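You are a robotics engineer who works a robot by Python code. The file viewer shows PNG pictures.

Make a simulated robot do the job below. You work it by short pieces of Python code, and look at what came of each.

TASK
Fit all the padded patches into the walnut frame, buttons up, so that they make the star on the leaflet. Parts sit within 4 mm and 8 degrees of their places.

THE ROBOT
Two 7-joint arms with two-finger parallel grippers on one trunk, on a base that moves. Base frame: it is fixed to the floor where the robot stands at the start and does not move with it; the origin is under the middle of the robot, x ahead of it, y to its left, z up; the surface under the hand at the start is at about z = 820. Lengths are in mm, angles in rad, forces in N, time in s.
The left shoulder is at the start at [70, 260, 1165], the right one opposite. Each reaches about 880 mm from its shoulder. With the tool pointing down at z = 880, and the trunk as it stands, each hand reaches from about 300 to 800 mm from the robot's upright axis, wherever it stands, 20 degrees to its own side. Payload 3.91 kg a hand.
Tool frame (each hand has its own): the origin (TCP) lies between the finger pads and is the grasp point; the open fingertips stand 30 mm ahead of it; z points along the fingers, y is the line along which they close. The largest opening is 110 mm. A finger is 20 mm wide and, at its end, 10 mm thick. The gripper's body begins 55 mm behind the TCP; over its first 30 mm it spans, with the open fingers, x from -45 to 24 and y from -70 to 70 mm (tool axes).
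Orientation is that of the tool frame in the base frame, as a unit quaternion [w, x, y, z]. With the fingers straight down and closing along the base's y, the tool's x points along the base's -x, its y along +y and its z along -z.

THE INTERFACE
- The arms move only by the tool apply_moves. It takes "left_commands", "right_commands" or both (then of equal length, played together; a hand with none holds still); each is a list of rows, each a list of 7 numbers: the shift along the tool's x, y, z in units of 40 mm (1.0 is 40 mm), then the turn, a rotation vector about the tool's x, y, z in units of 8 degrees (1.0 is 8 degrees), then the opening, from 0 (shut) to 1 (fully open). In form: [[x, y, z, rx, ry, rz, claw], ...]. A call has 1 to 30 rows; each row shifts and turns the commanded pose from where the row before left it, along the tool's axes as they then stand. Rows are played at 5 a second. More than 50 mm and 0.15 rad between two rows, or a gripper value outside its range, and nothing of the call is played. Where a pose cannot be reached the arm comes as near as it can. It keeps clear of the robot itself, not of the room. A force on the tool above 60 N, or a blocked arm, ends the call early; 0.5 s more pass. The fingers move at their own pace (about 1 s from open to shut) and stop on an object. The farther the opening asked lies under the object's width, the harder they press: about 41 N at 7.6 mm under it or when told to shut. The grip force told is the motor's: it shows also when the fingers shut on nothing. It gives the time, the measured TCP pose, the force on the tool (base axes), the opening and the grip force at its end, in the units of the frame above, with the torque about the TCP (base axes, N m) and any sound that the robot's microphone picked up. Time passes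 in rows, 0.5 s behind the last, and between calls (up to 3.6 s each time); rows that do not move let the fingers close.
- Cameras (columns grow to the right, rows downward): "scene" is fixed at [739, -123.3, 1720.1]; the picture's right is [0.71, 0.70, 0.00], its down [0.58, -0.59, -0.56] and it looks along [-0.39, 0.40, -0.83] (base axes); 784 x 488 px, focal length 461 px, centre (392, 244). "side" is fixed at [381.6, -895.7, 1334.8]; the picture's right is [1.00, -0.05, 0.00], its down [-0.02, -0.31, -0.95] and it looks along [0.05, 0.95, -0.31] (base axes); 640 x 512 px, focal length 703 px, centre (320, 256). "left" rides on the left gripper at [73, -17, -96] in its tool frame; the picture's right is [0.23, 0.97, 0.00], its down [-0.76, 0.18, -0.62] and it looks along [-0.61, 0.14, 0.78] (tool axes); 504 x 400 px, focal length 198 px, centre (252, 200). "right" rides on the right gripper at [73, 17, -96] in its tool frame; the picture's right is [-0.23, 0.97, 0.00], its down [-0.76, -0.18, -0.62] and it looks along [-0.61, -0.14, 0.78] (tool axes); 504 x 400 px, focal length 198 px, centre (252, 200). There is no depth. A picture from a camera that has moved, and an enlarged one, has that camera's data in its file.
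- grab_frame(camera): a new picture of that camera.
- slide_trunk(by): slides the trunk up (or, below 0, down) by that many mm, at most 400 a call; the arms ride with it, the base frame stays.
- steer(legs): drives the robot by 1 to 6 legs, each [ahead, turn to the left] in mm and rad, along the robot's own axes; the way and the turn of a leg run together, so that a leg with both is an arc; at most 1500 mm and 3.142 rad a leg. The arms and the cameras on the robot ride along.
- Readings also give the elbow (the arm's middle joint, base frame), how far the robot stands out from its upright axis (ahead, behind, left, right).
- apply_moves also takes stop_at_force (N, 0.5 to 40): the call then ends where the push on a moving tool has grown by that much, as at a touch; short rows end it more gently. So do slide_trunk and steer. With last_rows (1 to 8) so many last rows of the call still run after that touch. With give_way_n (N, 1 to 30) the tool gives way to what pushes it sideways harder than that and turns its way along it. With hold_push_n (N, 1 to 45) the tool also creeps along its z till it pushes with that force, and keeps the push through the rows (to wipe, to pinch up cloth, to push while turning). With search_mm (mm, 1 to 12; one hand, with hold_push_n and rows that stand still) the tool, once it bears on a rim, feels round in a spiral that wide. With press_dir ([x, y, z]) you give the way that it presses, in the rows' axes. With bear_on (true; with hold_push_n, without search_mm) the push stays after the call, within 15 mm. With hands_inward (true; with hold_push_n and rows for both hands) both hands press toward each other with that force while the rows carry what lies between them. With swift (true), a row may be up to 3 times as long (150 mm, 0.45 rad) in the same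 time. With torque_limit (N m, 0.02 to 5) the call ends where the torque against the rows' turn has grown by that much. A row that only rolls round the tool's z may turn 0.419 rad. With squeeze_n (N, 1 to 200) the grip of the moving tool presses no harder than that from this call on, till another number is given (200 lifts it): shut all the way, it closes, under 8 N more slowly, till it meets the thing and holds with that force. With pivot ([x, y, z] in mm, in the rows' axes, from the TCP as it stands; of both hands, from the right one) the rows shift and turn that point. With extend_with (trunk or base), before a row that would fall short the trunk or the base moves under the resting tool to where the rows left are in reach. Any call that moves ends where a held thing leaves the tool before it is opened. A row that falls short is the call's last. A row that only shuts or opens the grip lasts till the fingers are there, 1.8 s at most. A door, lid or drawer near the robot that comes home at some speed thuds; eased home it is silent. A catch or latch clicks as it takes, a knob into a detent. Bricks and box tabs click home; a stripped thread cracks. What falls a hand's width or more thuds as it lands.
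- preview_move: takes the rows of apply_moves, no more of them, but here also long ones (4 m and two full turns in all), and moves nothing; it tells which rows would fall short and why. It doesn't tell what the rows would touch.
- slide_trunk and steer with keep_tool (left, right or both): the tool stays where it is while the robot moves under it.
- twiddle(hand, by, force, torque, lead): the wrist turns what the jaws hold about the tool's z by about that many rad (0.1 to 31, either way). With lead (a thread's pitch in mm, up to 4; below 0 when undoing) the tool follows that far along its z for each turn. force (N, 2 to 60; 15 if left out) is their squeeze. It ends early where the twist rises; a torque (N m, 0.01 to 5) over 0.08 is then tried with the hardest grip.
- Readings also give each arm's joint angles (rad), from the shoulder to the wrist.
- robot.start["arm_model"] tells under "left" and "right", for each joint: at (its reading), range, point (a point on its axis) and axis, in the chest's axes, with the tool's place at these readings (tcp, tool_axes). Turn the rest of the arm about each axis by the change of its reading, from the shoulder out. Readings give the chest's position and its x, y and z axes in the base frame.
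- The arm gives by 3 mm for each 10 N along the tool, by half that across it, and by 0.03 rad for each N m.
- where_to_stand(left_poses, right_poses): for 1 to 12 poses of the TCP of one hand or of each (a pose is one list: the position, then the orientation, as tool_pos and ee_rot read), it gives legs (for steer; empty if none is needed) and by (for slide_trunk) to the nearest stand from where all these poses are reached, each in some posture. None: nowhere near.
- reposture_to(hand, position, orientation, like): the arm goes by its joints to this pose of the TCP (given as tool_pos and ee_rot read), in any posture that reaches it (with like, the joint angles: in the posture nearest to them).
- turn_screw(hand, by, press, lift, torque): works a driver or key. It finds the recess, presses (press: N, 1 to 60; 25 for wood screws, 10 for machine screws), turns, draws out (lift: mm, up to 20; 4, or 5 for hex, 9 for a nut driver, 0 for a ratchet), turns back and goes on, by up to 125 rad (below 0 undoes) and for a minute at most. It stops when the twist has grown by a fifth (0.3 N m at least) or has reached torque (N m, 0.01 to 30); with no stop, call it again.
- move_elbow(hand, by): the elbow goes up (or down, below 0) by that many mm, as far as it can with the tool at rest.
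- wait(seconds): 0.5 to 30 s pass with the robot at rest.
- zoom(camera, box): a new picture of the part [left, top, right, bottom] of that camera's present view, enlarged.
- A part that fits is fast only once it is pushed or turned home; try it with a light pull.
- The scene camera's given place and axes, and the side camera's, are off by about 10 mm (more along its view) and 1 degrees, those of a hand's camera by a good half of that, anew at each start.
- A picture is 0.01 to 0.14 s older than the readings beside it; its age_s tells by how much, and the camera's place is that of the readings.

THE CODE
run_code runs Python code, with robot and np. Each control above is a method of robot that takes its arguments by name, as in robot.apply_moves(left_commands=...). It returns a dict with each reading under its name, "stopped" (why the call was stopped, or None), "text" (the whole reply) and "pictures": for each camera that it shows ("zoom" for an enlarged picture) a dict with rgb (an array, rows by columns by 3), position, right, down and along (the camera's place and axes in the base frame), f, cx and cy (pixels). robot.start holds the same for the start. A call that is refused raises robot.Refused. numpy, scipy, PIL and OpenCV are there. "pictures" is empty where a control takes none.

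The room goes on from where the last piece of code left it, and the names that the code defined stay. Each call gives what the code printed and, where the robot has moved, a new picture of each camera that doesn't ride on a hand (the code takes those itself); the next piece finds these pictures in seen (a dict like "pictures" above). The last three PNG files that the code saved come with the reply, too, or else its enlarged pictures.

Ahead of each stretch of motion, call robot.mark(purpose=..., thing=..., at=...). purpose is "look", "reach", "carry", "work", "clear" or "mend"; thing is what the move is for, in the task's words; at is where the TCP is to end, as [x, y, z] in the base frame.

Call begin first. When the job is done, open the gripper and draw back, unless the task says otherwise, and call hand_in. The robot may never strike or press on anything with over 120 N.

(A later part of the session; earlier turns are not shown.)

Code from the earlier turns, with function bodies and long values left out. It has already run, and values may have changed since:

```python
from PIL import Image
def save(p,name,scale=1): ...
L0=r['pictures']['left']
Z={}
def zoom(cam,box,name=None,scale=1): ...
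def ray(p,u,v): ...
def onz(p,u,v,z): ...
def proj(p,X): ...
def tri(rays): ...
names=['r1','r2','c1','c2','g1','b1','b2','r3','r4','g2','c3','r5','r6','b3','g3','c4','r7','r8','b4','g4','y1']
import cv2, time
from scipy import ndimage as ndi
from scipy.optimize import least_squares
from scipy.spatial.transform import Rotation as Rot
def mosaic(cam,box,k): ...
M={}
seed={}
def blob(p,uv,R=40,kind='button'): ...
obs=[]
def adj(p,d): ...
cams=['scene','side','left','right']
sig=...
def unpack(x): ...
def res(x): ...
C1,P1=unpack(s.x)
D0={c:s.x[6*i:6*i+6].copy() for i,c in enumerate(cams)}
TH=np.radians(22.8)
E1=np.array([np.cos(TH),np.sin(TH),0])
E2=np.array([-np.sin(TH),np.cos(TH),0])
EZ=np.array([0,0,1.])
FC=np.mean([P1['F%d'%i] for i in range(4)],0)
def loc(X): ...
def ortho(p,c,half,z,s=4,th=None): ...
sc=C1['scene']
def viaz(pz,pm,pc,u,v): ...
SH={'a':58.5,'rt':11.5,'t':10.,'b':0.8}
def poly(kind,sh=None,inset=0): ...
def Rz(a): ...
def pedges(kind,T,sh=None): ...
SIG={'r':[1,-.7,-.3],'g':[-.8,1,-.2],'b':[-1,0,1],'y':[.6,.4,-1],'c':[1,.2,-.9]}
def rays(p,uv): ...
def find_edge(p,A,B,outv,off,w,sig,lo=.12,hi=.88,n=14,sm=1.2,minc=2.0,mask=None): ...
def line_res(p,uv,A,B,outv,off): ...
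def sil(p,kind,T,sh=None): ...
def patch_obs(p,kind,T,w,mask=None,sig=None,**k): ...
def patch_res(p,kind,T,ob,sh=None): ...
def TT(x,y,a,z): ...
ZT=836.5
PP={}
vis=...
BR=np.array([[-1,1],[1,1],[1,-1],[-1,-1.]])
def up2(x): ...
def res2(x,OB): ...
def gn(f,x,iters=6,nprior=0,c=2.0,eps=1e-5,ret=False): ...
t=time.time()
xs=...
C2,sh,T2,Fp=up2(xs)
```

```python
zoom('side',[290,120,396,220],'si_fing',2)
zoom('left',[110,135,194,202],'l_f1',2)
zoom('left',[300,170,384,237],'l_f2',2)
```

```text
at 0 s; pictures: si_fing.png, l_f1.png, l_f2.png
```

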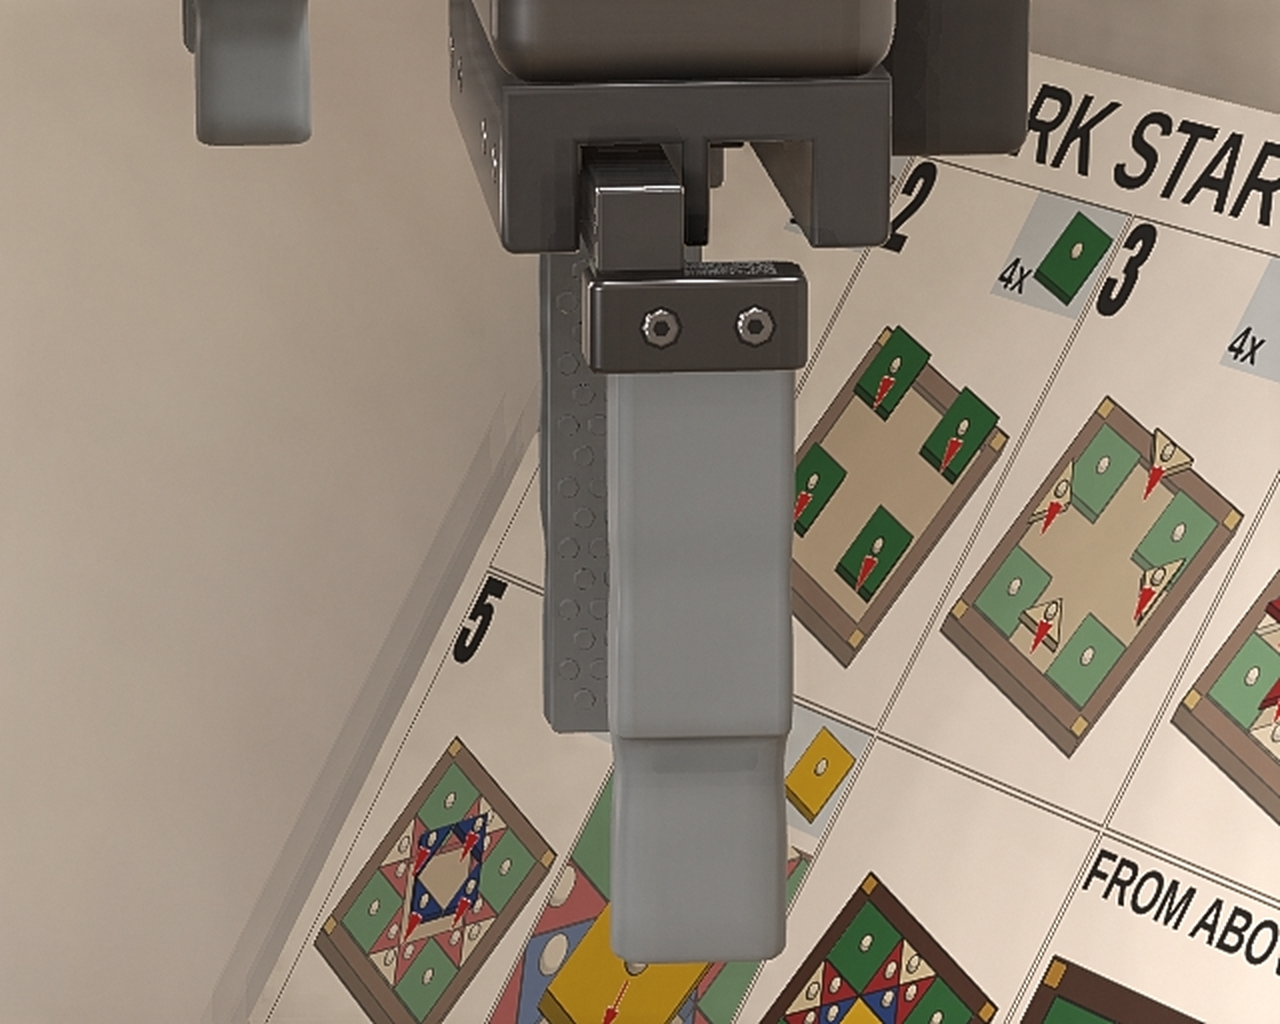

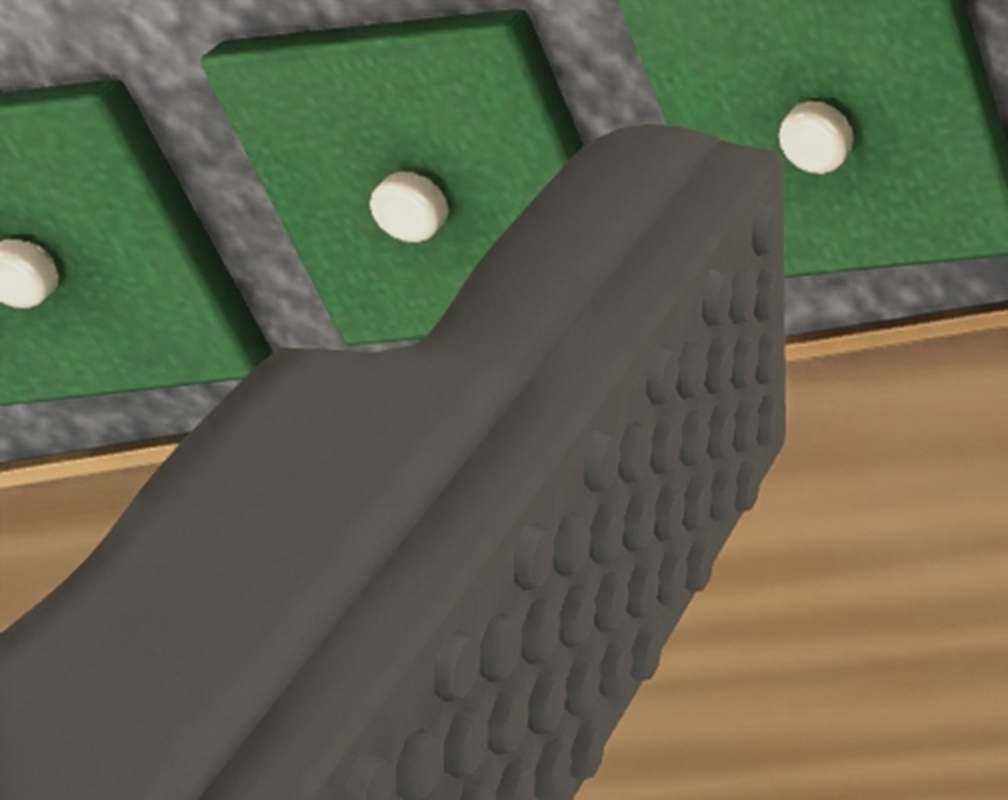

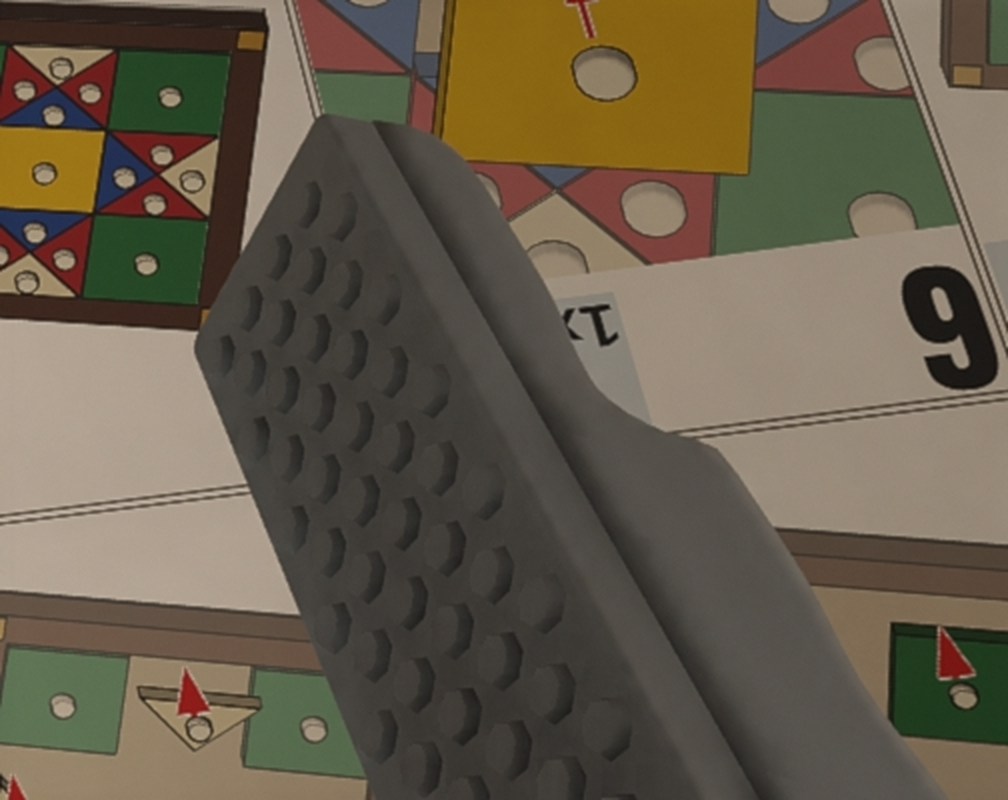

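```python
def q2R(q): return Rot.from_quat([q[1],q[2],q[3],q[0]]).as_matrix()
def R2q(R):
    q=Rot.from_matrix(R).as_quat(); return [q[3],q[0],q[1],q[2]]
st=robot.start
print(st['left_tool_pos'],st['left_ee_rot'],st['left_opening'],st['right_ee_rot'])
def camR(p):
    R=np.stack([p['right'],p['down'],p['along']],1).astype(float);U,_,Vt=np.linalg.svd(R);return U@Vt
Rt=q2R(st['left_ee_rot']);pt=np.array(st['left_tool_pos'])
print('mount',Rt.T@(L0['position']-pt));print(np.array2string(Rt.T@camR(L0),precision=4))
FO=[('l_f1',(782,153),[10,-55.1,30]),('l_f1',(787,443),[-10,-55.1,30]),('l_f2',(321,113),[10,55.1,30]),('l_f2',(193,347),[-10,55.1,30])]
def fr(d):
    dd=np.r_[d,xs[15:18]]
    return np.concatenate([proj(adj(Z[n],dd),pt+Rt@np.array(X))-np.array(uv)/2 for n,uv,X in FO])
s=least_squares(fr,np.zeros(3));print(s.x,s.fun)
# arm model
AM=st['arm_model']
def fk(q,hand='left'):
    m=AM[hand];R=np.eye(3);p=np.zeros(3);pts=[]
    for i in range(7):
        a=np.array(m['axis'][i]);a/=np.linalg.norm(a);c=np.array(m['point'][i])
        pts.append(R@c+p)
        Ri=Rot.from_rotvec(a*(q[i]-m['at'][i])).as_matrix()
        p=p+R@(c-Ri@c);R=R@Ri
    ch=np.array(st['chest position'])
    return R@np.array(m['tcp'])+p+ch,R@np.array(m['tool_axes']).T,np.array(pts)+ch
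RD=np.diag([-1.,1,-1])
def Rdown(psi): return Rz(psi)@RD
print(fk(AM['left']['at'])[0])
def rows_to(p0,R0,poses,claw):
    rows=[]
    for i,(p,R) in enumerate(poses):
        c=claw[i] if hasattr(claw,'__len__') else claw
        rows.append([*(R0.T@(np.array(p)-p0)/40),*(Rot.from_matrix(R0.T@R).as_rotvec()/np.radians(8)),c]);p0,R0=np.array(p),R
    return [[float(v) for v in r] for r in rows]
def W(a,b,z): return FC*[1,1,0]+a*E1+b*E2+z*EZ
for tgt in [[(W(68,-346,900),23),(W(60,60,890),23)],[(W(68,-346,900),23),(W(60,60,890),-67),(W(60,60,890),-157)],[(W(-68,-460,900),23),(W(-60,60,890),113)],[(W(-68,-460,900),-67),(W(-68,-460,900),-157)],[(W(-170,-650,900),23),(W(68,-665,890),23)]]:
    r=robot.preview_move(left_commands=rows_to(pt,Rt,[(p,Rdown(np.radians(a))) for p,a in tgt],1))
    print(r['text'],[k for k in r if k not in('text',)])
```

```text
[417.1, 504.5, 1155.4] [0.0, 0.0, 1.0, -0.001] 110.2 [0.0, 0.0, 1.0, 0.0]
mount [ 72.5  -18.39 -93.36]
[[ 0.2268 -0.7613 -0.6075]
 [ 0.9739  0.1758  0.1433]
 [-0.0022 -0.6241  0.7813]]
[ 1.34 -0.39 -3.36] [ 1.12 -2.81 -0.24  2.98  1.07 -2.26 -2.24  2.55]
[ 416.1  503.8 1155.5]
every row is in reach ['stopped', 'every row is in reach', 'pictures']
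every row is in reach ['stopped', 'every row is in reach', 'pictures']
left hand would fall short: row 1, 2 (row 1: joint 7 at its end (1 is at the shoulder); short by 167.0 mm and 0.175 rad; another posture of the arm reaches the last pose; with extend_with the robot looks for a place from which the rows are in reach) ['stopped', 'left hand would fall short', 'pictures']
left hand would fall short: row 1, 2 (row 1: joint 1, 2 at its end (1 is at the shoulder); short by 43.0 mm and 0.122 rad; another posture of the arm reaches the last pose; with extend_with the robot looks for a place from which the rows are in reach) ['stopped', 'left hand would fall short', 'pictures']
left hand would fall short: row 1, 2 (row 1: joint 7 at its end (1 is at the shoulder); short by 361.0 mm and 0.244 rad; another posture of the arm reaches the last pose; with extend_with the robot looks for a place from which the rows are in reach) ['stopped', 'left hand would fall short', 'pictures']
at 0 s; pictures: scene, side
```

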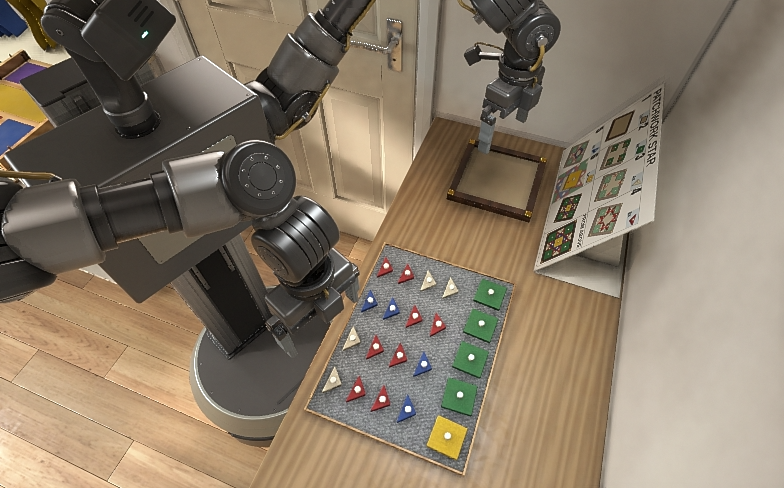

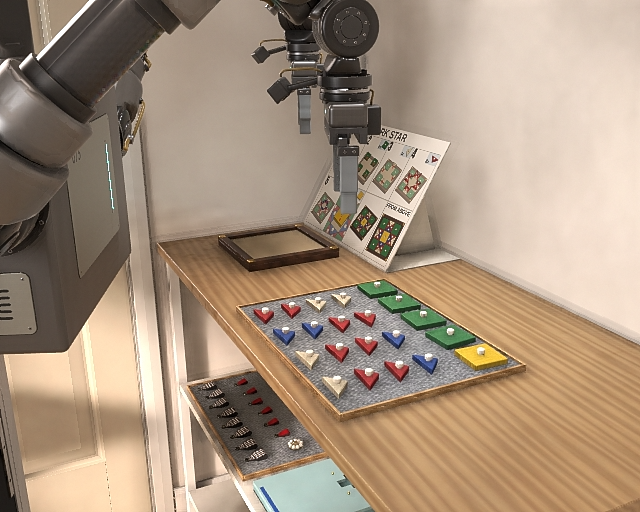

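```python
RNG=np.array(AM['left']['range'])
def ik(p,R,q0,fix=None,wq=1e-3):
    def f(q):
        pp,RR,_=fk(q)
        r=np.r_[(pp-p)/100,Rot.from_matrix(RR@R.T).as_rotvec(),wq*(q-q0)]
        if fix is not None: r=np.r_[r,q[fix[0]]-fix[1]]
        return r
    s=least_squares(f,q0);return s.x,np.abs(s.fun[:6]).max()
q0=np.array(AM['left']['at'])
for nm,p in [('g1',W(68,-346,880)),('y1',W(68,-665,880)),('r1',W(-171,-366,880)),('c4',W(-171,-647,880)),('F++',W(70,70,880)),('F--',W(-70,-70,880)),('F-+',W(-70,70,880))]:
    q=q0.copy()
    for s_ in np.linspace(.1,1,10): q,e=ik(pt+(p-pt)*s_,Rdown(0),q)
    print(nm,q,e.round(3),'elbow',fk(q)[2][3].round(0))
    qq=q.copy()
    for d in (.3,.6,.9,1.2):
        qq,e=ik(p,Rdown(0),qq,fix=(4,q[4]+d));print('    ',qq,e.round(3),fk(qq)[2][3].round(0),((qq<RNG[:,0])|(qq>RNG[:,1])).nonzero()[0]+1)
```

```text
g1 [-1.11  2.57  0.56  1.65 -0.8   0.32  2.58] 0.0 elbow [ 372.  453. 1287.]
     [-1.03  2.71  0.28  1.68 -0.5   0.39  2.71] 0.0 [ 381.  412. 1319.] [2]
     [-1.    2.86  0.03  1.7  -0.2   0.42  2.83] 0.0 [ 391.  366. 1336.] [2]
     [-1.01  3.   -0.19  1.7   0.1   0.43  2.96] 0.0 [ 402.  318. 1338.] [2]
     [-1.06  3.15 -0.42  1.69  0.4   0.4   3.09] 0.0 [ 413.  271. 1326.] [2 7]
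y1 [-1.38  3.35  0.55  0.79 -0.79  0.82  2.82] 0.0 elbow [ 434.  168. 1210.]
     [-1.32  3.36  0.38  0.9  -0.49  0.87  3.06] 0.0 [ 431.  165. 1228.] [1 2 7]
     [-1.29  3.4   0.2   0.94 -0.19  0.89  3.29] 0.0 [ 427.  158. 1238.] [1 2 7]
     [-1.28  3.44  0.02  0.95  0.11  0.89  3.52] 0.0 [ 424.  147. 1239.] [1 2 7]
     [-1.3   3.48 -0.17  0.91  0.41  0.88  3.75] 0.0 [ 422.  138. 1232.] [1 2 7]
r1 [-1.06  2.67  0.62  2.51 -0.78 -0.2   3.29] 0.0 elbow [ 381.  416. 1314.]
     [-0.95  2.84  0.37  2.5  -0.48 -0.23  3.24] 0.0 [ 383.  361. 1353.] [2 7]
     [-0.9   3.03  0.14  2.49 -0.18 -0.24  3.19] 0.0 [ 383.  297. 1374.] [2 7]
     [-0.9   3.23 -0.08  2.49  0.12 -0.24  3.13] 0.0 [ 383.  231. 1376.] [2 7]
     [-0.94  3.42 -0.3   2.5   0.42 -0.23  3.07] 0.0 [ 381.  166. 1359.] [2 7]
c4 [-1.16  3.28  0.9   1.8  -0.78  0.25  3.48] 0.0 elbow [ 416.  182. 1297.]
     [-1.03  3.4   0.69  1.83 -0.48  0.3   3.58] 0.0 [ 389.  144. 1331.] [2 7]
     [-0.93  3.54  0.49  1.84 -0.18  0.33  3.68] 0.0 [ 359.  100. 1350.] [2 7]
     [-0.85  3.69  0.29  1.84  0.12  0.33  3.79] 0.0 [ 327.   54. 1351.] [2 7]
     [-0.82  3.86  0.08  1.83  0.42  0.31  3.89] 0.0 [ 297.   10. 1337.] [2 7]
F++ [-0.88  2.02  0.04  1.14 -0.82  0.6   1.6 ] 0.0 elbow [ 216.  601. 1247.]
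     [-0.85  2.12 -0.21  1.2  -0.52  0.68  1.81] 0.0 [ 232.  587. 1268.] []
     [-0.88  2.2  -0.41  1.24 -0.22  0.71  2.01] 0.0 [ 251.  573. 1280.] []
     [-0.94  2.28 -0.57  1.24  0.08  0.72  2.2 ] 0.0 [ 272.  559. 1282.] []
     [-1.02  2.34 -0.72  1.22  0.38  0.7   2.4 ] 0.0 [ 293.  546. 1275.] []
F-- [-0.14  1.81 -0.22  2.04 -1.14  0.05  2.04] 0.0 elbow [ 110.  630. 1242.]
     [-0.29  1.99 -0.31  2.06 -0.84  0.1   2.09] 0.0 [ 139.  609. 1298.] []
     [-0.43  2.18 -0.42  2.07 -0.54  0.13  2.14] 0.0 [ 180.  579. 1340.] []
     [-0.57  2.35 -0.54  2.07 -0.24  0.15  2.2 ] 0.0 [ 227.  542. 1365.] []
     [-0.71  2.5  -0.68  2.07  0.06  0.15  2.26] 0.0 [ 277.  502. 1371.] []
F-+ [ 0.22  1.89 -0.8   1.7  -0.96  0.24  1.61] 0.0 elbow [  68.  626. 1266.]
     [-0.09  2.02 -0.77  1.73 -0.66  0.32  1.73] 0.0 [ 104.  611. 1307.] []
     [-0.32  2.14 -0.8   1.75 -0.36  0.37  1.84] 0.0 [ 147.  592. 1334.] []
     [-0.52  2.25 -0.87  1.76 -0.06  0.38  1.96] 0.0 [ 194.  571. 1345.] []
     [-0.71  2.34 -0.96  1.76  0.24  0.38  2.08] 0.0 [ 241.  550. 1341.] []
at 0 s; pictures: none, as the robot has not moved
```

```python
_m=AM['left'];AX=np.array(_m['axis']);AX/=np.linalg.norm(AX,axis=1)[:,None];PT=np.array(_m['point']);QA=np.array(_m['at']);TC=np.array(_m['tcp']);TA=np.array(_m['tool_axes']).T
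def rod(a,t):
    K=np.array([[0,-a[2],a[1]],[a[2],0,-a[0]],[-a[1],a[0],0]]);return np.eye(3)+np.sin(t)*K+(1-np.cos(t))*K@K
def fkc(q):
    R=np.eye(3);p=np.zeros(3);P=np.empty((7,3));A=np.empty((7,3))
    for i in range(7):
        P[i]=R@PT[i]+p;A[i]=R@AX[i];Ri=rod(AX[i],q[i]-QA[i]);p=p+R@(PT[i]-Ri@PT[i]);R=R@Ri
    t=R@TC+p
    return t,R@TA,P,np.r_[np.cross(A,t-P).T/300,A.T]
def rv(R): 
    v=np.array([R[2,1]-R[1,2],R[0,2]-R[2,0],R[1,0]-R[0,1]])/2;s=np.linalg.norm(v);c=(np.trace(R)-1)/2
    return v if s<1e-9 else v/s*np.arctan2(s,c)
def ikc(p,R,q,it=40,opt=True):
    """chest axes; keeps joints 1-6 off their limits in the null space"""
    q=q.copy()
    for k in range(it):
        t,RR,P,J=fkc(q);e=np.r_[(p-t)/300,rv(R@RR.T)]
        Ji=J.T@np.linalg.inv(J@J.T+1e-4*np.eye(6));dq=Ji@e
        if opt and k<it-4:
            g=np.exp(-np.clip(q-RNG[:,0],-.1,9)/.2)-np.exp(-np.clip(RNG[:,1]-q,-.1,9)/.2);g[6]=0
            dq+=(np.eye(7)-Ji@J)@g*.25
        n=np.abs(dq).max()
        q+=dq*min(1,.3/n)
    return q,np.linalg.norm(e)
def marg(q): return np.minimum(q-RNG[:,0],RNG[:,1]-q)[:6]
way=[('F++',W(75,75,875)),('F-+',W(-75,75,875)),('F--',W(-75,-75,875)),('F+-',W(75,-75,875)),('mid',W(-50,-220,920)),('g1',W(68,-346,875)),('y1',W(68,-665,875)),('c4',W(-171,-647,875)),('r1',W(-171,-366,875))]
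def tour(turn,h,q,verbose=False,sh=np.zeros(3)):
    Rb=Rz(np.radians(turn));ch=np.array([0,0,1165+h])+sh;out=[];prev=None
    for nm,p in way:
        pc=Rb.T@(p-ch)
        if prev is not None:
            for s_ in (.33,.66): q,e=ikc(prev+(pc-prev)*s_,RD,q,8)
        q,e=ikc(pc,RD,q,24);prev=pc;el=loc(Rb@fkc(q)[2][3]+ch)
        out.append((marg(q).min() if e<.01 else -9,q[6]-np.radians(turn),el[1]))
        if verbose: print(nm,q,e.round(3),marg(q).min().round(2),marg(q).argmin()+1,'elbow',el.round(0),'psi',np.degrees(np.array([-3,3])-q[6]).round(0)+turn)
    return np.array(out)
seeds={'A':QA.copy(),'B1':np.array([2.2,.8,-2.2,1.5,-1.1,.5,2.]),'B2':np.array([2.2,.8,2.2,1.5,.5,.5,2.]),'B3':np.array([1.,.5,-1.,1.5,-1.1,1.2,1.])}
t=time.time()
for k,q in seeds.items():
    print(k)
    for h in (-100,0,130,260):
        print(h,[round(float(tour(turn,h,q)[:,0].min()),2) for turn in (-45,-30,-15,0,20)])
print(time.time()-t)
```

```text
A
-100 [-0.46, -0.46, -0.32, -0.78, -9.0]
0 [-0.66, -0.31, -0.41, -0.8, -9.0]
130 [-0.71, -0.17, 0.08, -0.86, -9.0]
260 [-9.0, -9.0, 0.16, -9.0, -9.0]
B1
-100 [-0.75, -0.46, -0.46, -0.39, -9.0]
0 [-0.66, -0.31, -0.41, -0.0, -9.0]
130 [-9.0, -0.13, 0.08, -0.22, -9.0]
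260 [-9.0, -9.0, 0.16, -9.0, -9.0]
B2
-100 [-1.04, -0.39, -0.5, -0.68, -9.0]
0 [-0.34, -0.31, -0.51, -0.72, -9.0]
130 [-0.22, -0.18, -0.45, -0.64, -9.0]
260 [-9.0, -9.0, -1.55, -9.0, -9.0]
B3
-100 [-0.46, -0.46, -0.32, -0.78, -9.0]
0 [-0.66, -0.31, -0.41, -0.0, -9.0]
130 [-0.71, -0.21, 0.08, -0.22, -9.0]
260 [-9.0, -9.0, 0.16, -9.0, -9.0]
17.346235513687134
at 0 s; pictures: none, as the robot has not moved
```

```python
tour(-15,200,QA.copy(),True)
print()
tour(0,0,seeds['B1'],True)
rng=np.random.default_rng(0);R_=[]
t=time.time()
while time.time()-t<50:
    turn=rng.uniform(-50,30);h=rng.uniform(-100,265);a=rng.uniform(-200,20);b=rng.uniform(-300,150);k=rng.choice(['A','B1','B3'])
    o=tour(turn,h,seeds[k].copy(),sh=a*E1+b*E2)
    R_.append((o[:,0].min(),turn,h,a,b,np.degrees(np.ptp(o[:,1])),o[:,2].max(),k))
R_.sort(key=lambda r:-r[0]);print(len(R_))
for r in R_[:20]: print(np.array(r[:-1]),r[-1])
```

```text
F++ [ 0.41  1.32 -1.32  0.56 -0.79  0.55  1.01] 0.0 0.52 4 elbow [-104.  -61. 1254.] psi [-245.   99.]
F-+ [-0.38  1.64 -1.25  1.39  0.07  0.24  1.61] 0.0 0.77 1 elbow [-129.  -15. 1358.] psi [-279.   65.]
F-- [-0.2   1.65 -1.05  1.79 -0.32 -0.13  1.65] 0.0 0.72 4 elbow [-123.  -20. 1364.] psi [-282.   62.]
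F+- [ 0.19  1.39 -0.82  1.19 -0.93  0.05  1.3 ] 0.0 0.54 5 elbow [-112.  -42. 1280.] psi [-262.   82.]
mid [ 0.16  1.48 -0.81  2.01 -1.   -0.34  1.95] 0.0 0.47 5 elbow [-115.  -32. 1312.] psi [-299.   45.]
g1 [ 0.87  1.06 -1.31  1.45 -1.17 -0.28  1.86] 0.0 0.3 5 elbow [ -43. -163. 1235.] psi [-294.   50.]
y1 [ 1.24  0.19 -1.78  0.59 -1.15  0.04  2.01] 0.0 0.32 5 elbow [ -62. -493. 1236.] psi [-302.   42.]
c4 [ 1.3   0.24 -2.02  1.67 -1.08 -0.31  2.98] 0.0 0.38 5 elbow [ -48. -480. 1252.] psi [-358.  -14.]
r1 [ 1.09  0.98 -2.03  2.22 -0.96 -0.72  2.65] 0.0 0.29 4 elbow [ -26. -197. 1244.] psi [-339.    5.]

F++ [ 1.85  1.26 -2.23  0.88 -1.31  0.32  1.21] 0.0 0.15 5 elbow [-152.   11. 1185.] psi [-241.  103.]
F-+ [ 1.1   1.76 -1.33  1.64 -1.35  0.07  1.46] 0.0 0.12 5 elbow [-303.  101. 1191.] psi [-256.   88.]
F-- [ 0.87  1.59 -0.97  2.04 -1.47 -0.04  2.02] 0.0 -0.0 5 elbow [-248.   80. 1168.] psi [-288.   56.]
F+- [ 1.85  1.22 -2.11  1.39 -1.33  0.14  1.73] 0.0 0.14 5 elbow [-143.    1. 1193.] psi [-271.   73.]
mid [ 2.15  1.15 -2.27  2.17 -1.31  0.09  2.52] 0.0 0.15 5 elbow [-142.  -11. 1244.] psi [-316.   27.]
g1 [ 1.85  0.71 -2.18  1.61 -1.14  0.19  2.44] 0.0 0.33 5 elbow [ -56. -164. 1230.] psi [-312.   32.]
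y1 [ 1.68 -0.21 -2.4   0.61 -1.08  0.74  2.54] 0.0 0.16 3 elbow [-119. -494. 1181.] psi [-317.   26.]
c4 [ 1.84 -0.06 -2.03  1.78 -1.05  0.16  3.39] 0.0 0.34 2 elbow [ -99. -449. 1250.] psi [-366.  -22.]
r1 [ 1.91  0.61 -2.22  2.52 -1.08 -0.18  3.34] 0.0 -0.0 4 elbow [ -54. -198. 1254.] psi [-363.  -19.]
258
[  0.14 -34.39 110.86 -67.51 133.09  71.18 -30.72] B3
[  0.09 -34.03 104.98 -68.58  86.3   71.9  -71.95] B3
[  0.06 -22.36 152.49  17.46  15.79  91.85 -48.  ] B3
[  0.01  -5.62  41.42 -33.92  10.02 123.12  87.38] B1
[  -0.01  -49.25    6.85 -111.84  136.7   102.01  -22.58] B3
[ -0.03 -35.64  73.46 -71.85  46.42 109.32 -17.79] B3
[ -0.06  -7.3   37.77 -43.14  19.22 136.09  84.45] B3
[ -0.07 -17.26  60.26  18.97  86.3  114.67  77.84] A
[ -0.07  -7.77  29.7  -59.77   4.1  122.94  67.72] B1
[  -0.11  -38.56  -94.99 -104.54   42.99  118.97  -59.15] A
[ -0.14 -29.47  12.   -76.62  57.92 114.26   7.15] A
[ -0.18 -27.06 -16.36 -47.03  13.07 195.14   9.21] B1
[ -0.21 -12.41  18.95 -38.45  80.31 123.99 100.6 ] B3
[ -0.21 -28.02 -73.1  -49.68  59.67 107.84 -22.03] B3
[ -0.26 -37.     7.25 -50.28  17.81 132.22 -41.53] A
[ -0.26 -19.64  19.3  -74.51  -6.13 108.03 -15.29] A
[ -0.26 -36.64  44.38   0.26 -47.37 159.21 -84.24] B3
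[  -0.29  -15.51    8.96   14.77 -135.81  158.34  -88.89] B1
[ -0.29 -28.74 -97.75 -41.34   4.47 120.07 -71.65] B3
[ -0.29 -31.53 -47.5  -35.24   0.93 120.44 -76.17] B3
at 0 s; pictures: none, as the robot has not moved
```

```python
qn=np.array([0.41,1.32,-1.32,0.56,-0.79,0.55,1.01])
for h in (120,150,175,200,225):
    out=[]
    for turn in (0,-8,-14,-18,-22,-28):
        o=tour(turn,h,qn.copy());out.append('%5.2f/%4.0f/%4.0f'%(o[:,0].min(),np.degrees(3-o[5:,1].max())-22.8,np.degrees(-3-o[:4,1].min())-22.8))
    print(h,out)
tour(-17,185,qn.copy(),True)
```

```text
120 ['-0.17/ -36/-256', ' 0.13/ -43/-259', ' 0.06/ -47/-269', ' 0.02/ -50/-288', '-0.01/ -53/-306', '-0.04/ -57/-311']
150 ['-0.34/ -33/-261', ' 0.21/ -39/-261', ' 0.15/ -44/-268', ' 0.11/ -47/-284', ' 0.08/ -49/-304', ' 0.05/ -53/-311']
175 ['-0.57/ -38/-268', ' 0.23/ -36/-263', ' 0.22/ -40/-269', ' 0.19/ -43/-279', ' 0.16/ -46/-298', ' 0.13/ -49/-312']
200 ['-9.00/ -94/-275', ' 0.04/ -32/-269', ' 0.30/ -36/-271', ' 0.27/ -39/-277', ' 0.24/ -42/-287', ' 0.21/ -45/-310']
225 ['-9.00/ -48/-282', '-0.20/ -29/-279', ' 0.37/ -32/-278', ' 0.30/ -34/-280', ' 0.27/ -37/-285', ' 0.27/ -40/-297']
F++ [ 0.22  1.41 -1.22  0.71 -0.68  0.56  1.1 ] 0.0 0.67 4 elbow [-104.  -52. 1267.] psi [-252.   92.]
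F-+ [-0.35  1.67 -1.4   1.42  0.19  0.24  1.63] 0.0 0.8 1 elbow [-114.  -30. 1354.] psi [-282.   61.]
F-- [-0.19  1.71 -1.17  1.83 -0.22 -0.12  1.65] 0.0 0.69 4 elbow [-107.  -37. 1371.] psi [-284.   60.]
F+- [ 0.08  1.48 -0.83  1.27 -0.83  0.11  1.36] 0.0 0.64 5 elbow [-103.  -46. 1295.] psi [-267.   77.]
mid [ 0.04  1.57 -0.78  2.06 -0.9  -0.32  1.95] 0.0 0.45 4 elbow [-102.  -41. 1330.] psi [-300.   43.]
g1 [ 0.84  1.13 -1.26  1.52 -1.19 -0.27  1.86] 0.0 0.28 5 elbow [ -39. -158. 1231.] psi [-296.   48.]
y1 [ 1.27  0.3  -1.79  0.78 -1.16  0.01  2.08] 0.0 0.31 5 elbow [ -38. -478. 1236.] psi [-308.   35.]
c4 [ 1.34  0.27 -2.04  1.75 -1.08 -0.3   3.02] 0.0 0.39 5 elbow [ -38. -489. 1253.] psi [-362.  -18.]
r1 [ 1.11  1.03 -2.05  2.29 -0.98 -0.73  2.66] 0.0 0.23 4 elbow [ -18. -202. 1240.] psi [-342.    2.]
at 0 s; pictures: none, as the robot has not moved
```

```python
LOG=[]
def log(r,tag=''):
    global last
    last=r;LOG.append((tag,{k:v for k,v in r.items() if k!='pictures'}))
    R=q2R(r['left_ee_rot']);psi=np.degrees(np.arctan2(-R[1,0],-R[0,0]))
    print(tag,'t',r['time_s'],'stop',r['stopped'],'p',r['left_tool_pos'],'psi %.2f'%psi,'tilt',np.degrees(R[:2,2]).round(2),'F',r['left_contact_force'],'open',r['left_opening'],r['left_gripper_force'],'q',np.array(r['left_joint angles']))
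    return r
def mountof(p,r):
    R=q2R(r['left_ee_rot']);return R.T@(np.array(p['position'])-r['left_tool_pos']),R.T@camR(p)
V=[]
M['left']['rd']={k:v for k,v in st.items() if k not in('pictures','arm_model')};V.append(M['left'])
robot.mark(purpose='reach',thing='green patch',at=[533,379,1155])
r=log(robot.slide_trunk(by=210,keep_tool='left'),'trunk');print(r['text'])
p=robot.grab_frame(camera='left')['pictures']['left'];print(mountof(p,r)[0])
if r['stopped'] is None:
    r=log(robot.steer(legs=[[0,-0.26]]),'turn');print(r['text'])
    p=robot.grab_frame(camera='left')['pictures']['left'];print(mountof(p,r)[0]);save(p,'a.png',2)
```

```text
trunk t 3.7 stop None p [417.8, 504.9, 1153.9] psi -0.00 tilt [ 0.   -0.11] F [-0.2, 0.1, 0.7] open 110.2 0.0 q [-0.61  2.15  0.27  1.97 -1.    0.27  2.31]
time_s: 3.7
left_tool_pos: [417.8, 504.9, 1153.9]
left_ee_rot: [0.0, 0.0, 1.0, -0.001]
left_contact_force: [-0.2, 0.1, 0.7]
left_torque: [0.01, 0.0, 0.0]
left_opening: 110.2
left_gripper_force: 0.0
left_joint angles: [-0.613, 2.145, 0.265, 1.974, -1.002, 0.265, 2.306]
left_elbow: [216.4, 574.6, 1532.1]
right_tool_pos: [457.9, 7.2, 1343.7]
right_ee_rot: [0.0, 0.0, 1.0, 0.0]
right_contact_force: [-0.7, -0.2, -0.3]
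right_torque: [0.03, 0.01, 0.01]
right_opening: 110.2
right_gripper_force: 0.0
right_joint angles: [2.37, -0.028, -1.916, 1.642, -1.133, 0.771, -3.009]
right_elbow: [341.4, -219.0, 1635.7]
trunk travel left (down, up): [-885.0, 55.0]
robot x, y, heading: [1.2, 0.8, 0.005]
stands out: [504.0, 284.0, 657.0, 323.0]
chest position: [-0.7, -0.0, 1373.7]
chest axes: [[1.0, 0.0, -0.0002], [0.0, 1.0, -0.0003], [0.0002, 0.0003, 1.0]]
[ 72.2  -18.79 -94.36]
turn t 5.7 stop None p [532.6, 379.1, 1154.9] psi -15.06 tilt [-0.02 -0.11] F [0.5, 0.5, 0.6] open 110.2 0.1 q [-0.61  2.15  0.27  1.98 -1.    0.27  2.31]
time_s: 5.7
left_tool_pos: [532.6, 379.1, 1154.9]
left_ee_rot: [0.0, 0.131, 0.991, -0.001]
left_contact_force: [0.5, 0.5, 0.6]
left_torque: [0.0, -0.02, 0.04]
left_opening: 110.2
left_gripper_force: 0.1
left_joint angles: [-0.611, 2.145, 0.265, 1.976, -1.004, 0.265, 2.307]
left_elbow: [356.8, 499.8, 1533.2]
right_tool_pos: [442.5, -110.8, 1343.8]
right_ee_rot: [-0.001, 0.131, 0.991, 0.0]
right_contact_force: [0.0, 0.8, -0.5]
right_torque: [0.01, -0.02, 0.02]
right_opening: 110.2
right_gripper_force: 0.0
right_joint angles: [2.37, -0.028, -1.915, 1.641, -1.133, 0.771, -3.009]
right_elbow: [271.6, -301.5, 1641.0]
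trunk travel left (down, up): [-885.0, 55.0]
robot x, y, heading: [-2.6, 0.5, -0.26]
stands out: [504.0, 284.0, 657.0, 323.0]
chest position: [-0.7, 0.5, 1373.7]
chest axes: [[0.966, -0.2586, 0.0001], [0.2586, 0.966, -0.0007], [0.0001, 0.0007, 1.0]]
[ 72.35 -17.18 -94.49]
at 6 s; pictures: scene, side, a.png
```

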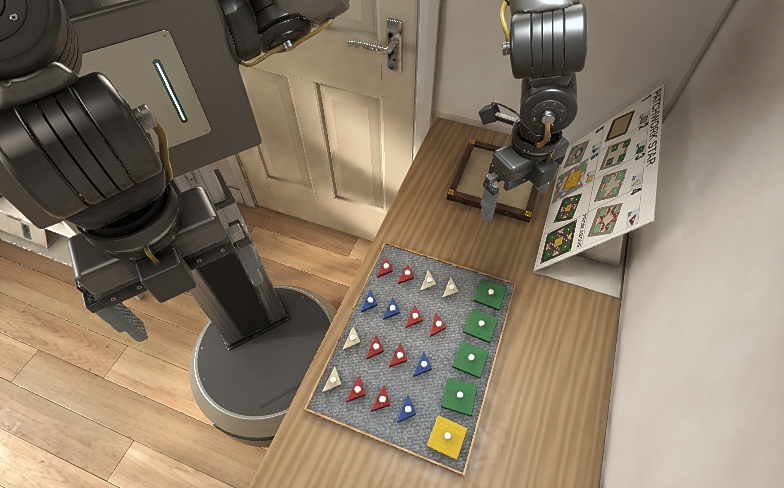

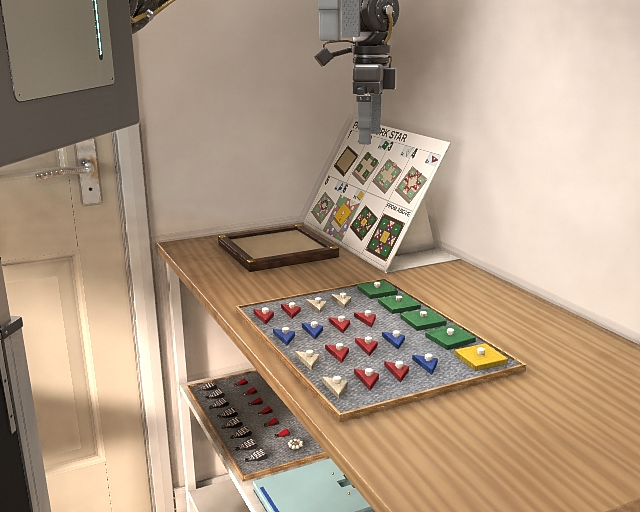

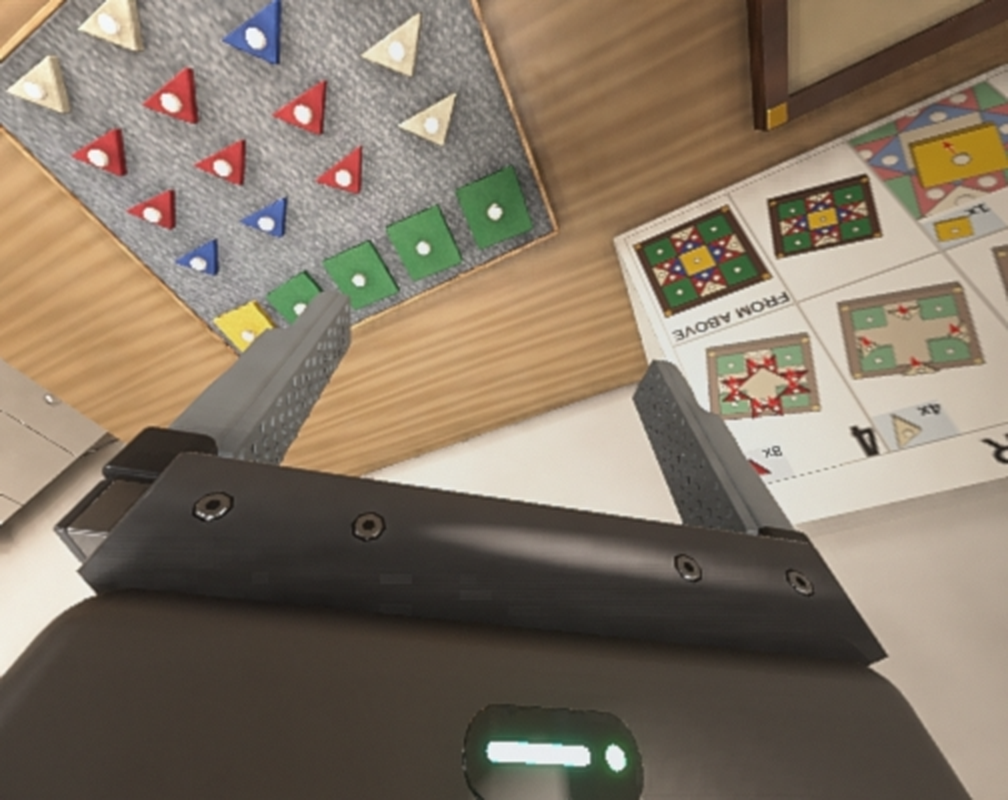

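```python
def view(box,k):
    p=mosaic('left',box,k);p['rd']={a:b for a,b in last.items() if a!='pictures'};return p
V.append(view([0,0,504,200],4))
CH=np.array([-0.5,0.3,1374.]);RB=Rz(-0.2616)
qc=np.array(last['left_joint angles'])
def fkw(q):
    t,R,P,J=fkc(q);return RB@t+CH,RB@R,P@RB.T+CH
print(fkw(qc)[0],last['left_tool_pos'])
tg=np.array([548.,365.,945.])
for psi in (-15,19.3,-70.7):
    q1,e=ikc(RB.T@(tg-CH),RB.T@Rdown(np.radians(psi)),np.array([0.84,1.13,-1.26,1.52,-1.19,-0.27,1.86]))
    print(psi,q1,e)
    if psi>0:
        qlike=q1
        for s_ in np.linspace(0,1,9):
            t,R,P=fkw(qc+(q1-qc)*s_);print('   ',loc(t).round(0),np.degrees(np.arccos(-R[2,2])).round(0),'elbow',loc(P[3]).round(0))
```

```text
[ 532.31  378.73 1153.88] [532.6, 379.1, 1154.9]
-15 [ 1.3   1.13 -1.79  1.65 -1.12 -0.15  2.06] 4.242475917730153e-16
19.3 [ 1.28  1.13 -1.76  1.64 -1.13 -0.15  2.66] 1.2768316988280043e-15
    [  55. -330. 1154.] 0.0 elbow [ -61. -152. 1531.]
    [  71. -258. 1148.] 3.0 elbow [ -89.  -94. 1516.]
    [  68. -207. 1120.] 4.0 elbow [-111.  -51. 1481.]
    [  55. -186. 1075.] 5.0 elbow [-122.  -27. 1435.]
    [  41. -195. 1026.] 7.0 elbow [-120.  -22. 1386.]
    [  31. -227.  982.] 9.0 elbow [-106.  -37. 1343.]
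    [  29. -270.  952.] 9.0 elbow [ -82.  -68. 1313.]
    [  39. -313.  938.] 6.0 elbow [ -53. -110. 1303.]
code19:17: RuntimeWarning: invalid value encountered in arccos
  t,R,P=fkw(qc+(q1-qc)*s_);print('   ',loc(t).round(0),np.degrees(np.arccos(-R[2,2])).round(0),'elbow',loc(P[3]).round(0))
    [  64. -348.  945.] nan elbow [ -25. -159. 1315.]
-70.7 [ 1.31  1.13 -1.8   1.65 -1.11 -0.14  1.1 ] 5.551455877051549e-16
at 6 s; pictures: 061_zoom.png, 062_zoom.png, 063_zoom.png
```

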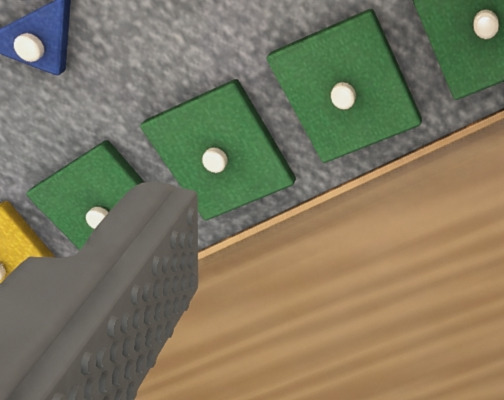

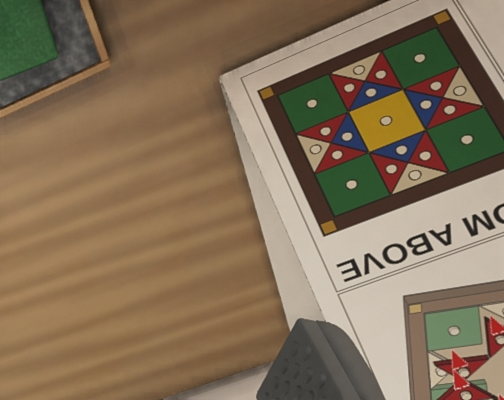

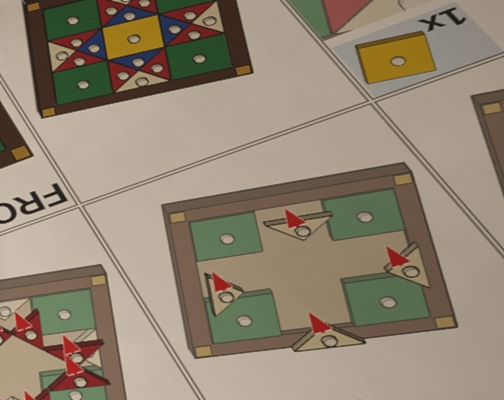

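```python
def cur():
    return np.array(last['left_tool_pos'],float),q2R(last['left_ee_rot'])
def prev(tgt,nsub=3):
    p0,R0=cur();ps=np.degrees(np.arctan2(-R0[1,0],-R0[0,0]))
    if ps>70: ps-=360
    poses=[];a,pa=p0,ps
    for p,psl in tgt:
        psi=psl+22.8;n=max(nsub,int(abs(psi-pa)/60)+1)
        for s_ in np.arange(1,n+1)/n: poses.append((a+(p-a)*s_,Rdown(np.radians(pa+(psi-pa)*s_))))
        a,pa=p,psi
    print(len(poses),robot.preview_move(left_commands=rows_to(p0,R0,poses,.3))['text'])
prev([(W(65,-348,880),-3),(W(60,60,880),0),(W(68,-426,880),0),(W(-60,60,880),0),(W(68,-586,880),0)])
prev([(W(65,-348,880),-3),(W(60,60,880),0),(W(-171,-647,880),-90),(W(-60,60,880),-90),(W(68,-665,880),-90)])
prev([(W(65,-348,880),-3),(W(60,60,880),0),(W(-171,-366,880),-90),(W(-60,60,880),-90),(W(-171,-460,880),-180)])
Image.new('RGB',(8,8)).save('a.png')
```

```text
15 left hand would fall short: row 3, 4, 5, 6, 7, 8, 9, 10, 11 (row 3: joint 1 at its end (1 is at the shoulder); short by 95.0 mm and 0.209 rad; another posture of the arm reaches the last pose; with extend_with the robot looks for a place from which the rows are in reach)
15 left hand would fall short: row 3, 4, 5, 6, 7, 8, 9, 10, 11 (row 3: joint 1 at its end (1 is at the shoulder); short by 95.0 mm and 0.209 rad; another posture of the arm reaches the last pose; with extend_with the robot looks for a place from which the rows are in reach)
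15 left hand would fall short: row 3, 4, 5, 6, 7, 8, 9, 10, 11 (row 3: joint 1 at its end (1 is at the shoulder); short by 95.0 mm and 0.209 rad; another posture of the arm reaches the last pose; with extend_with the robot looks for a place from which the rows are in reach)
at 6 s; pictures: scene, side, a.png
```

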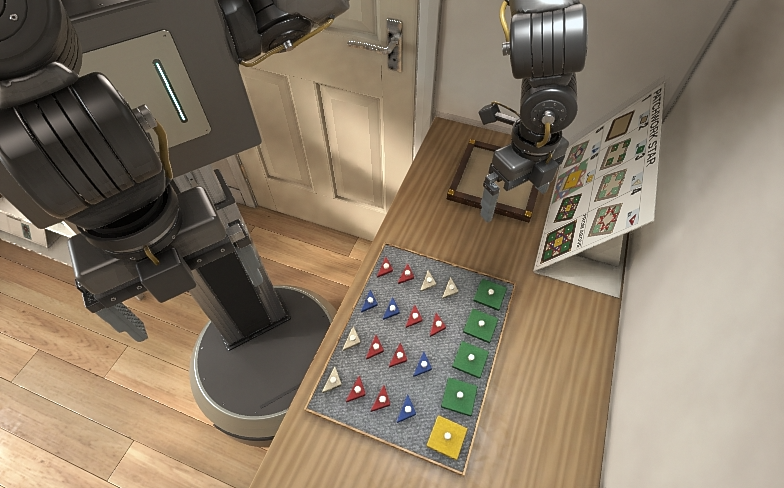

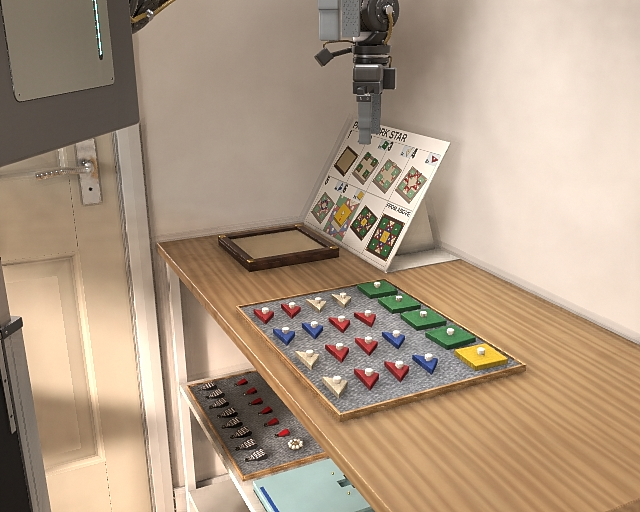

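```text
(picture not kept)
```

```python
tg=np.array([548.,365.,950.])
q1,e=ikc(RB.T@(tg-CH),RB.T@Rdown(np.radians(19.3)),np.array([0.84,1.13,-1.26,1.52,-1.19,-0.27,2.5]),opt=False);print(q1,e)
robot.mark(purpose='reach',thing='green patch',at=tg.tolist())
r=log(robot.reposture_to(hand='left',position=tg.tolist(),orientation=[float(v) for v in R2q(Rdown(np.radians(19.3)))],like=[float(v) for v in q1]),'down')
print(r['left_elbow'],r['chest position'])
CMD=(tg.copy(),Rdown(np.radians(19.3)))
V.append(view([0,0,504,266],3));print(mountof(V[-1],r)[0]);save(V[-1],'a.png')
```

```text
[ 0.95  1.13 -1.23  1.62 -1.35 -0.26  2.58] 5.929287115419638e-16
down t 9.2 stop None p [548.9, 364.6, 950.5] psi 19.23 tilt [-0.23 -0.04] F [-0.6, -0.9, 0.1] open 110.2 0.1 q [ 0.93  1.12 -1.2   1.61 -1.36 -0.27  2.58]
[372.0, 511.6, 1270.7] [2.1, 0.7, 1373.1]
Traceback (most recent call last):
  File "code21", line 8, in <module>
    V.append(view([0,0,504,266],3));print(mountof(V[-1],r)[0]);save(V[-1],'a.png')
             ~~~~^^^^^^^^^^^^^^^^^
  File "code19", line 3, in view
    p=mosaic('left',box,k);p['rd']={a:b for a,b in last.items() if a!='pictures'};return p
  File "code6", line 20, in mosaic
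    assert abs(p['cx']+i*W-first['cx'])<0.3 and abs(p['cy']+j*H-first['cy'])<0.3,(p['cx'],p['cy'],first['cx'],first['cy'],i,j)
           ^^^^^^^^^^^^^^^^^^^^^^^^^^^^^^^^^^^^^^^^^^^^^^^^^^^^^^^^^^^^^^^^^^^^^
AssertionError: (755.6, 200.0, 756.0, 600.0, 0, 1)
at 9 s; pictures: scene, side, 070_zoom.png, 071_zoom.png, 072_zoom.png
```

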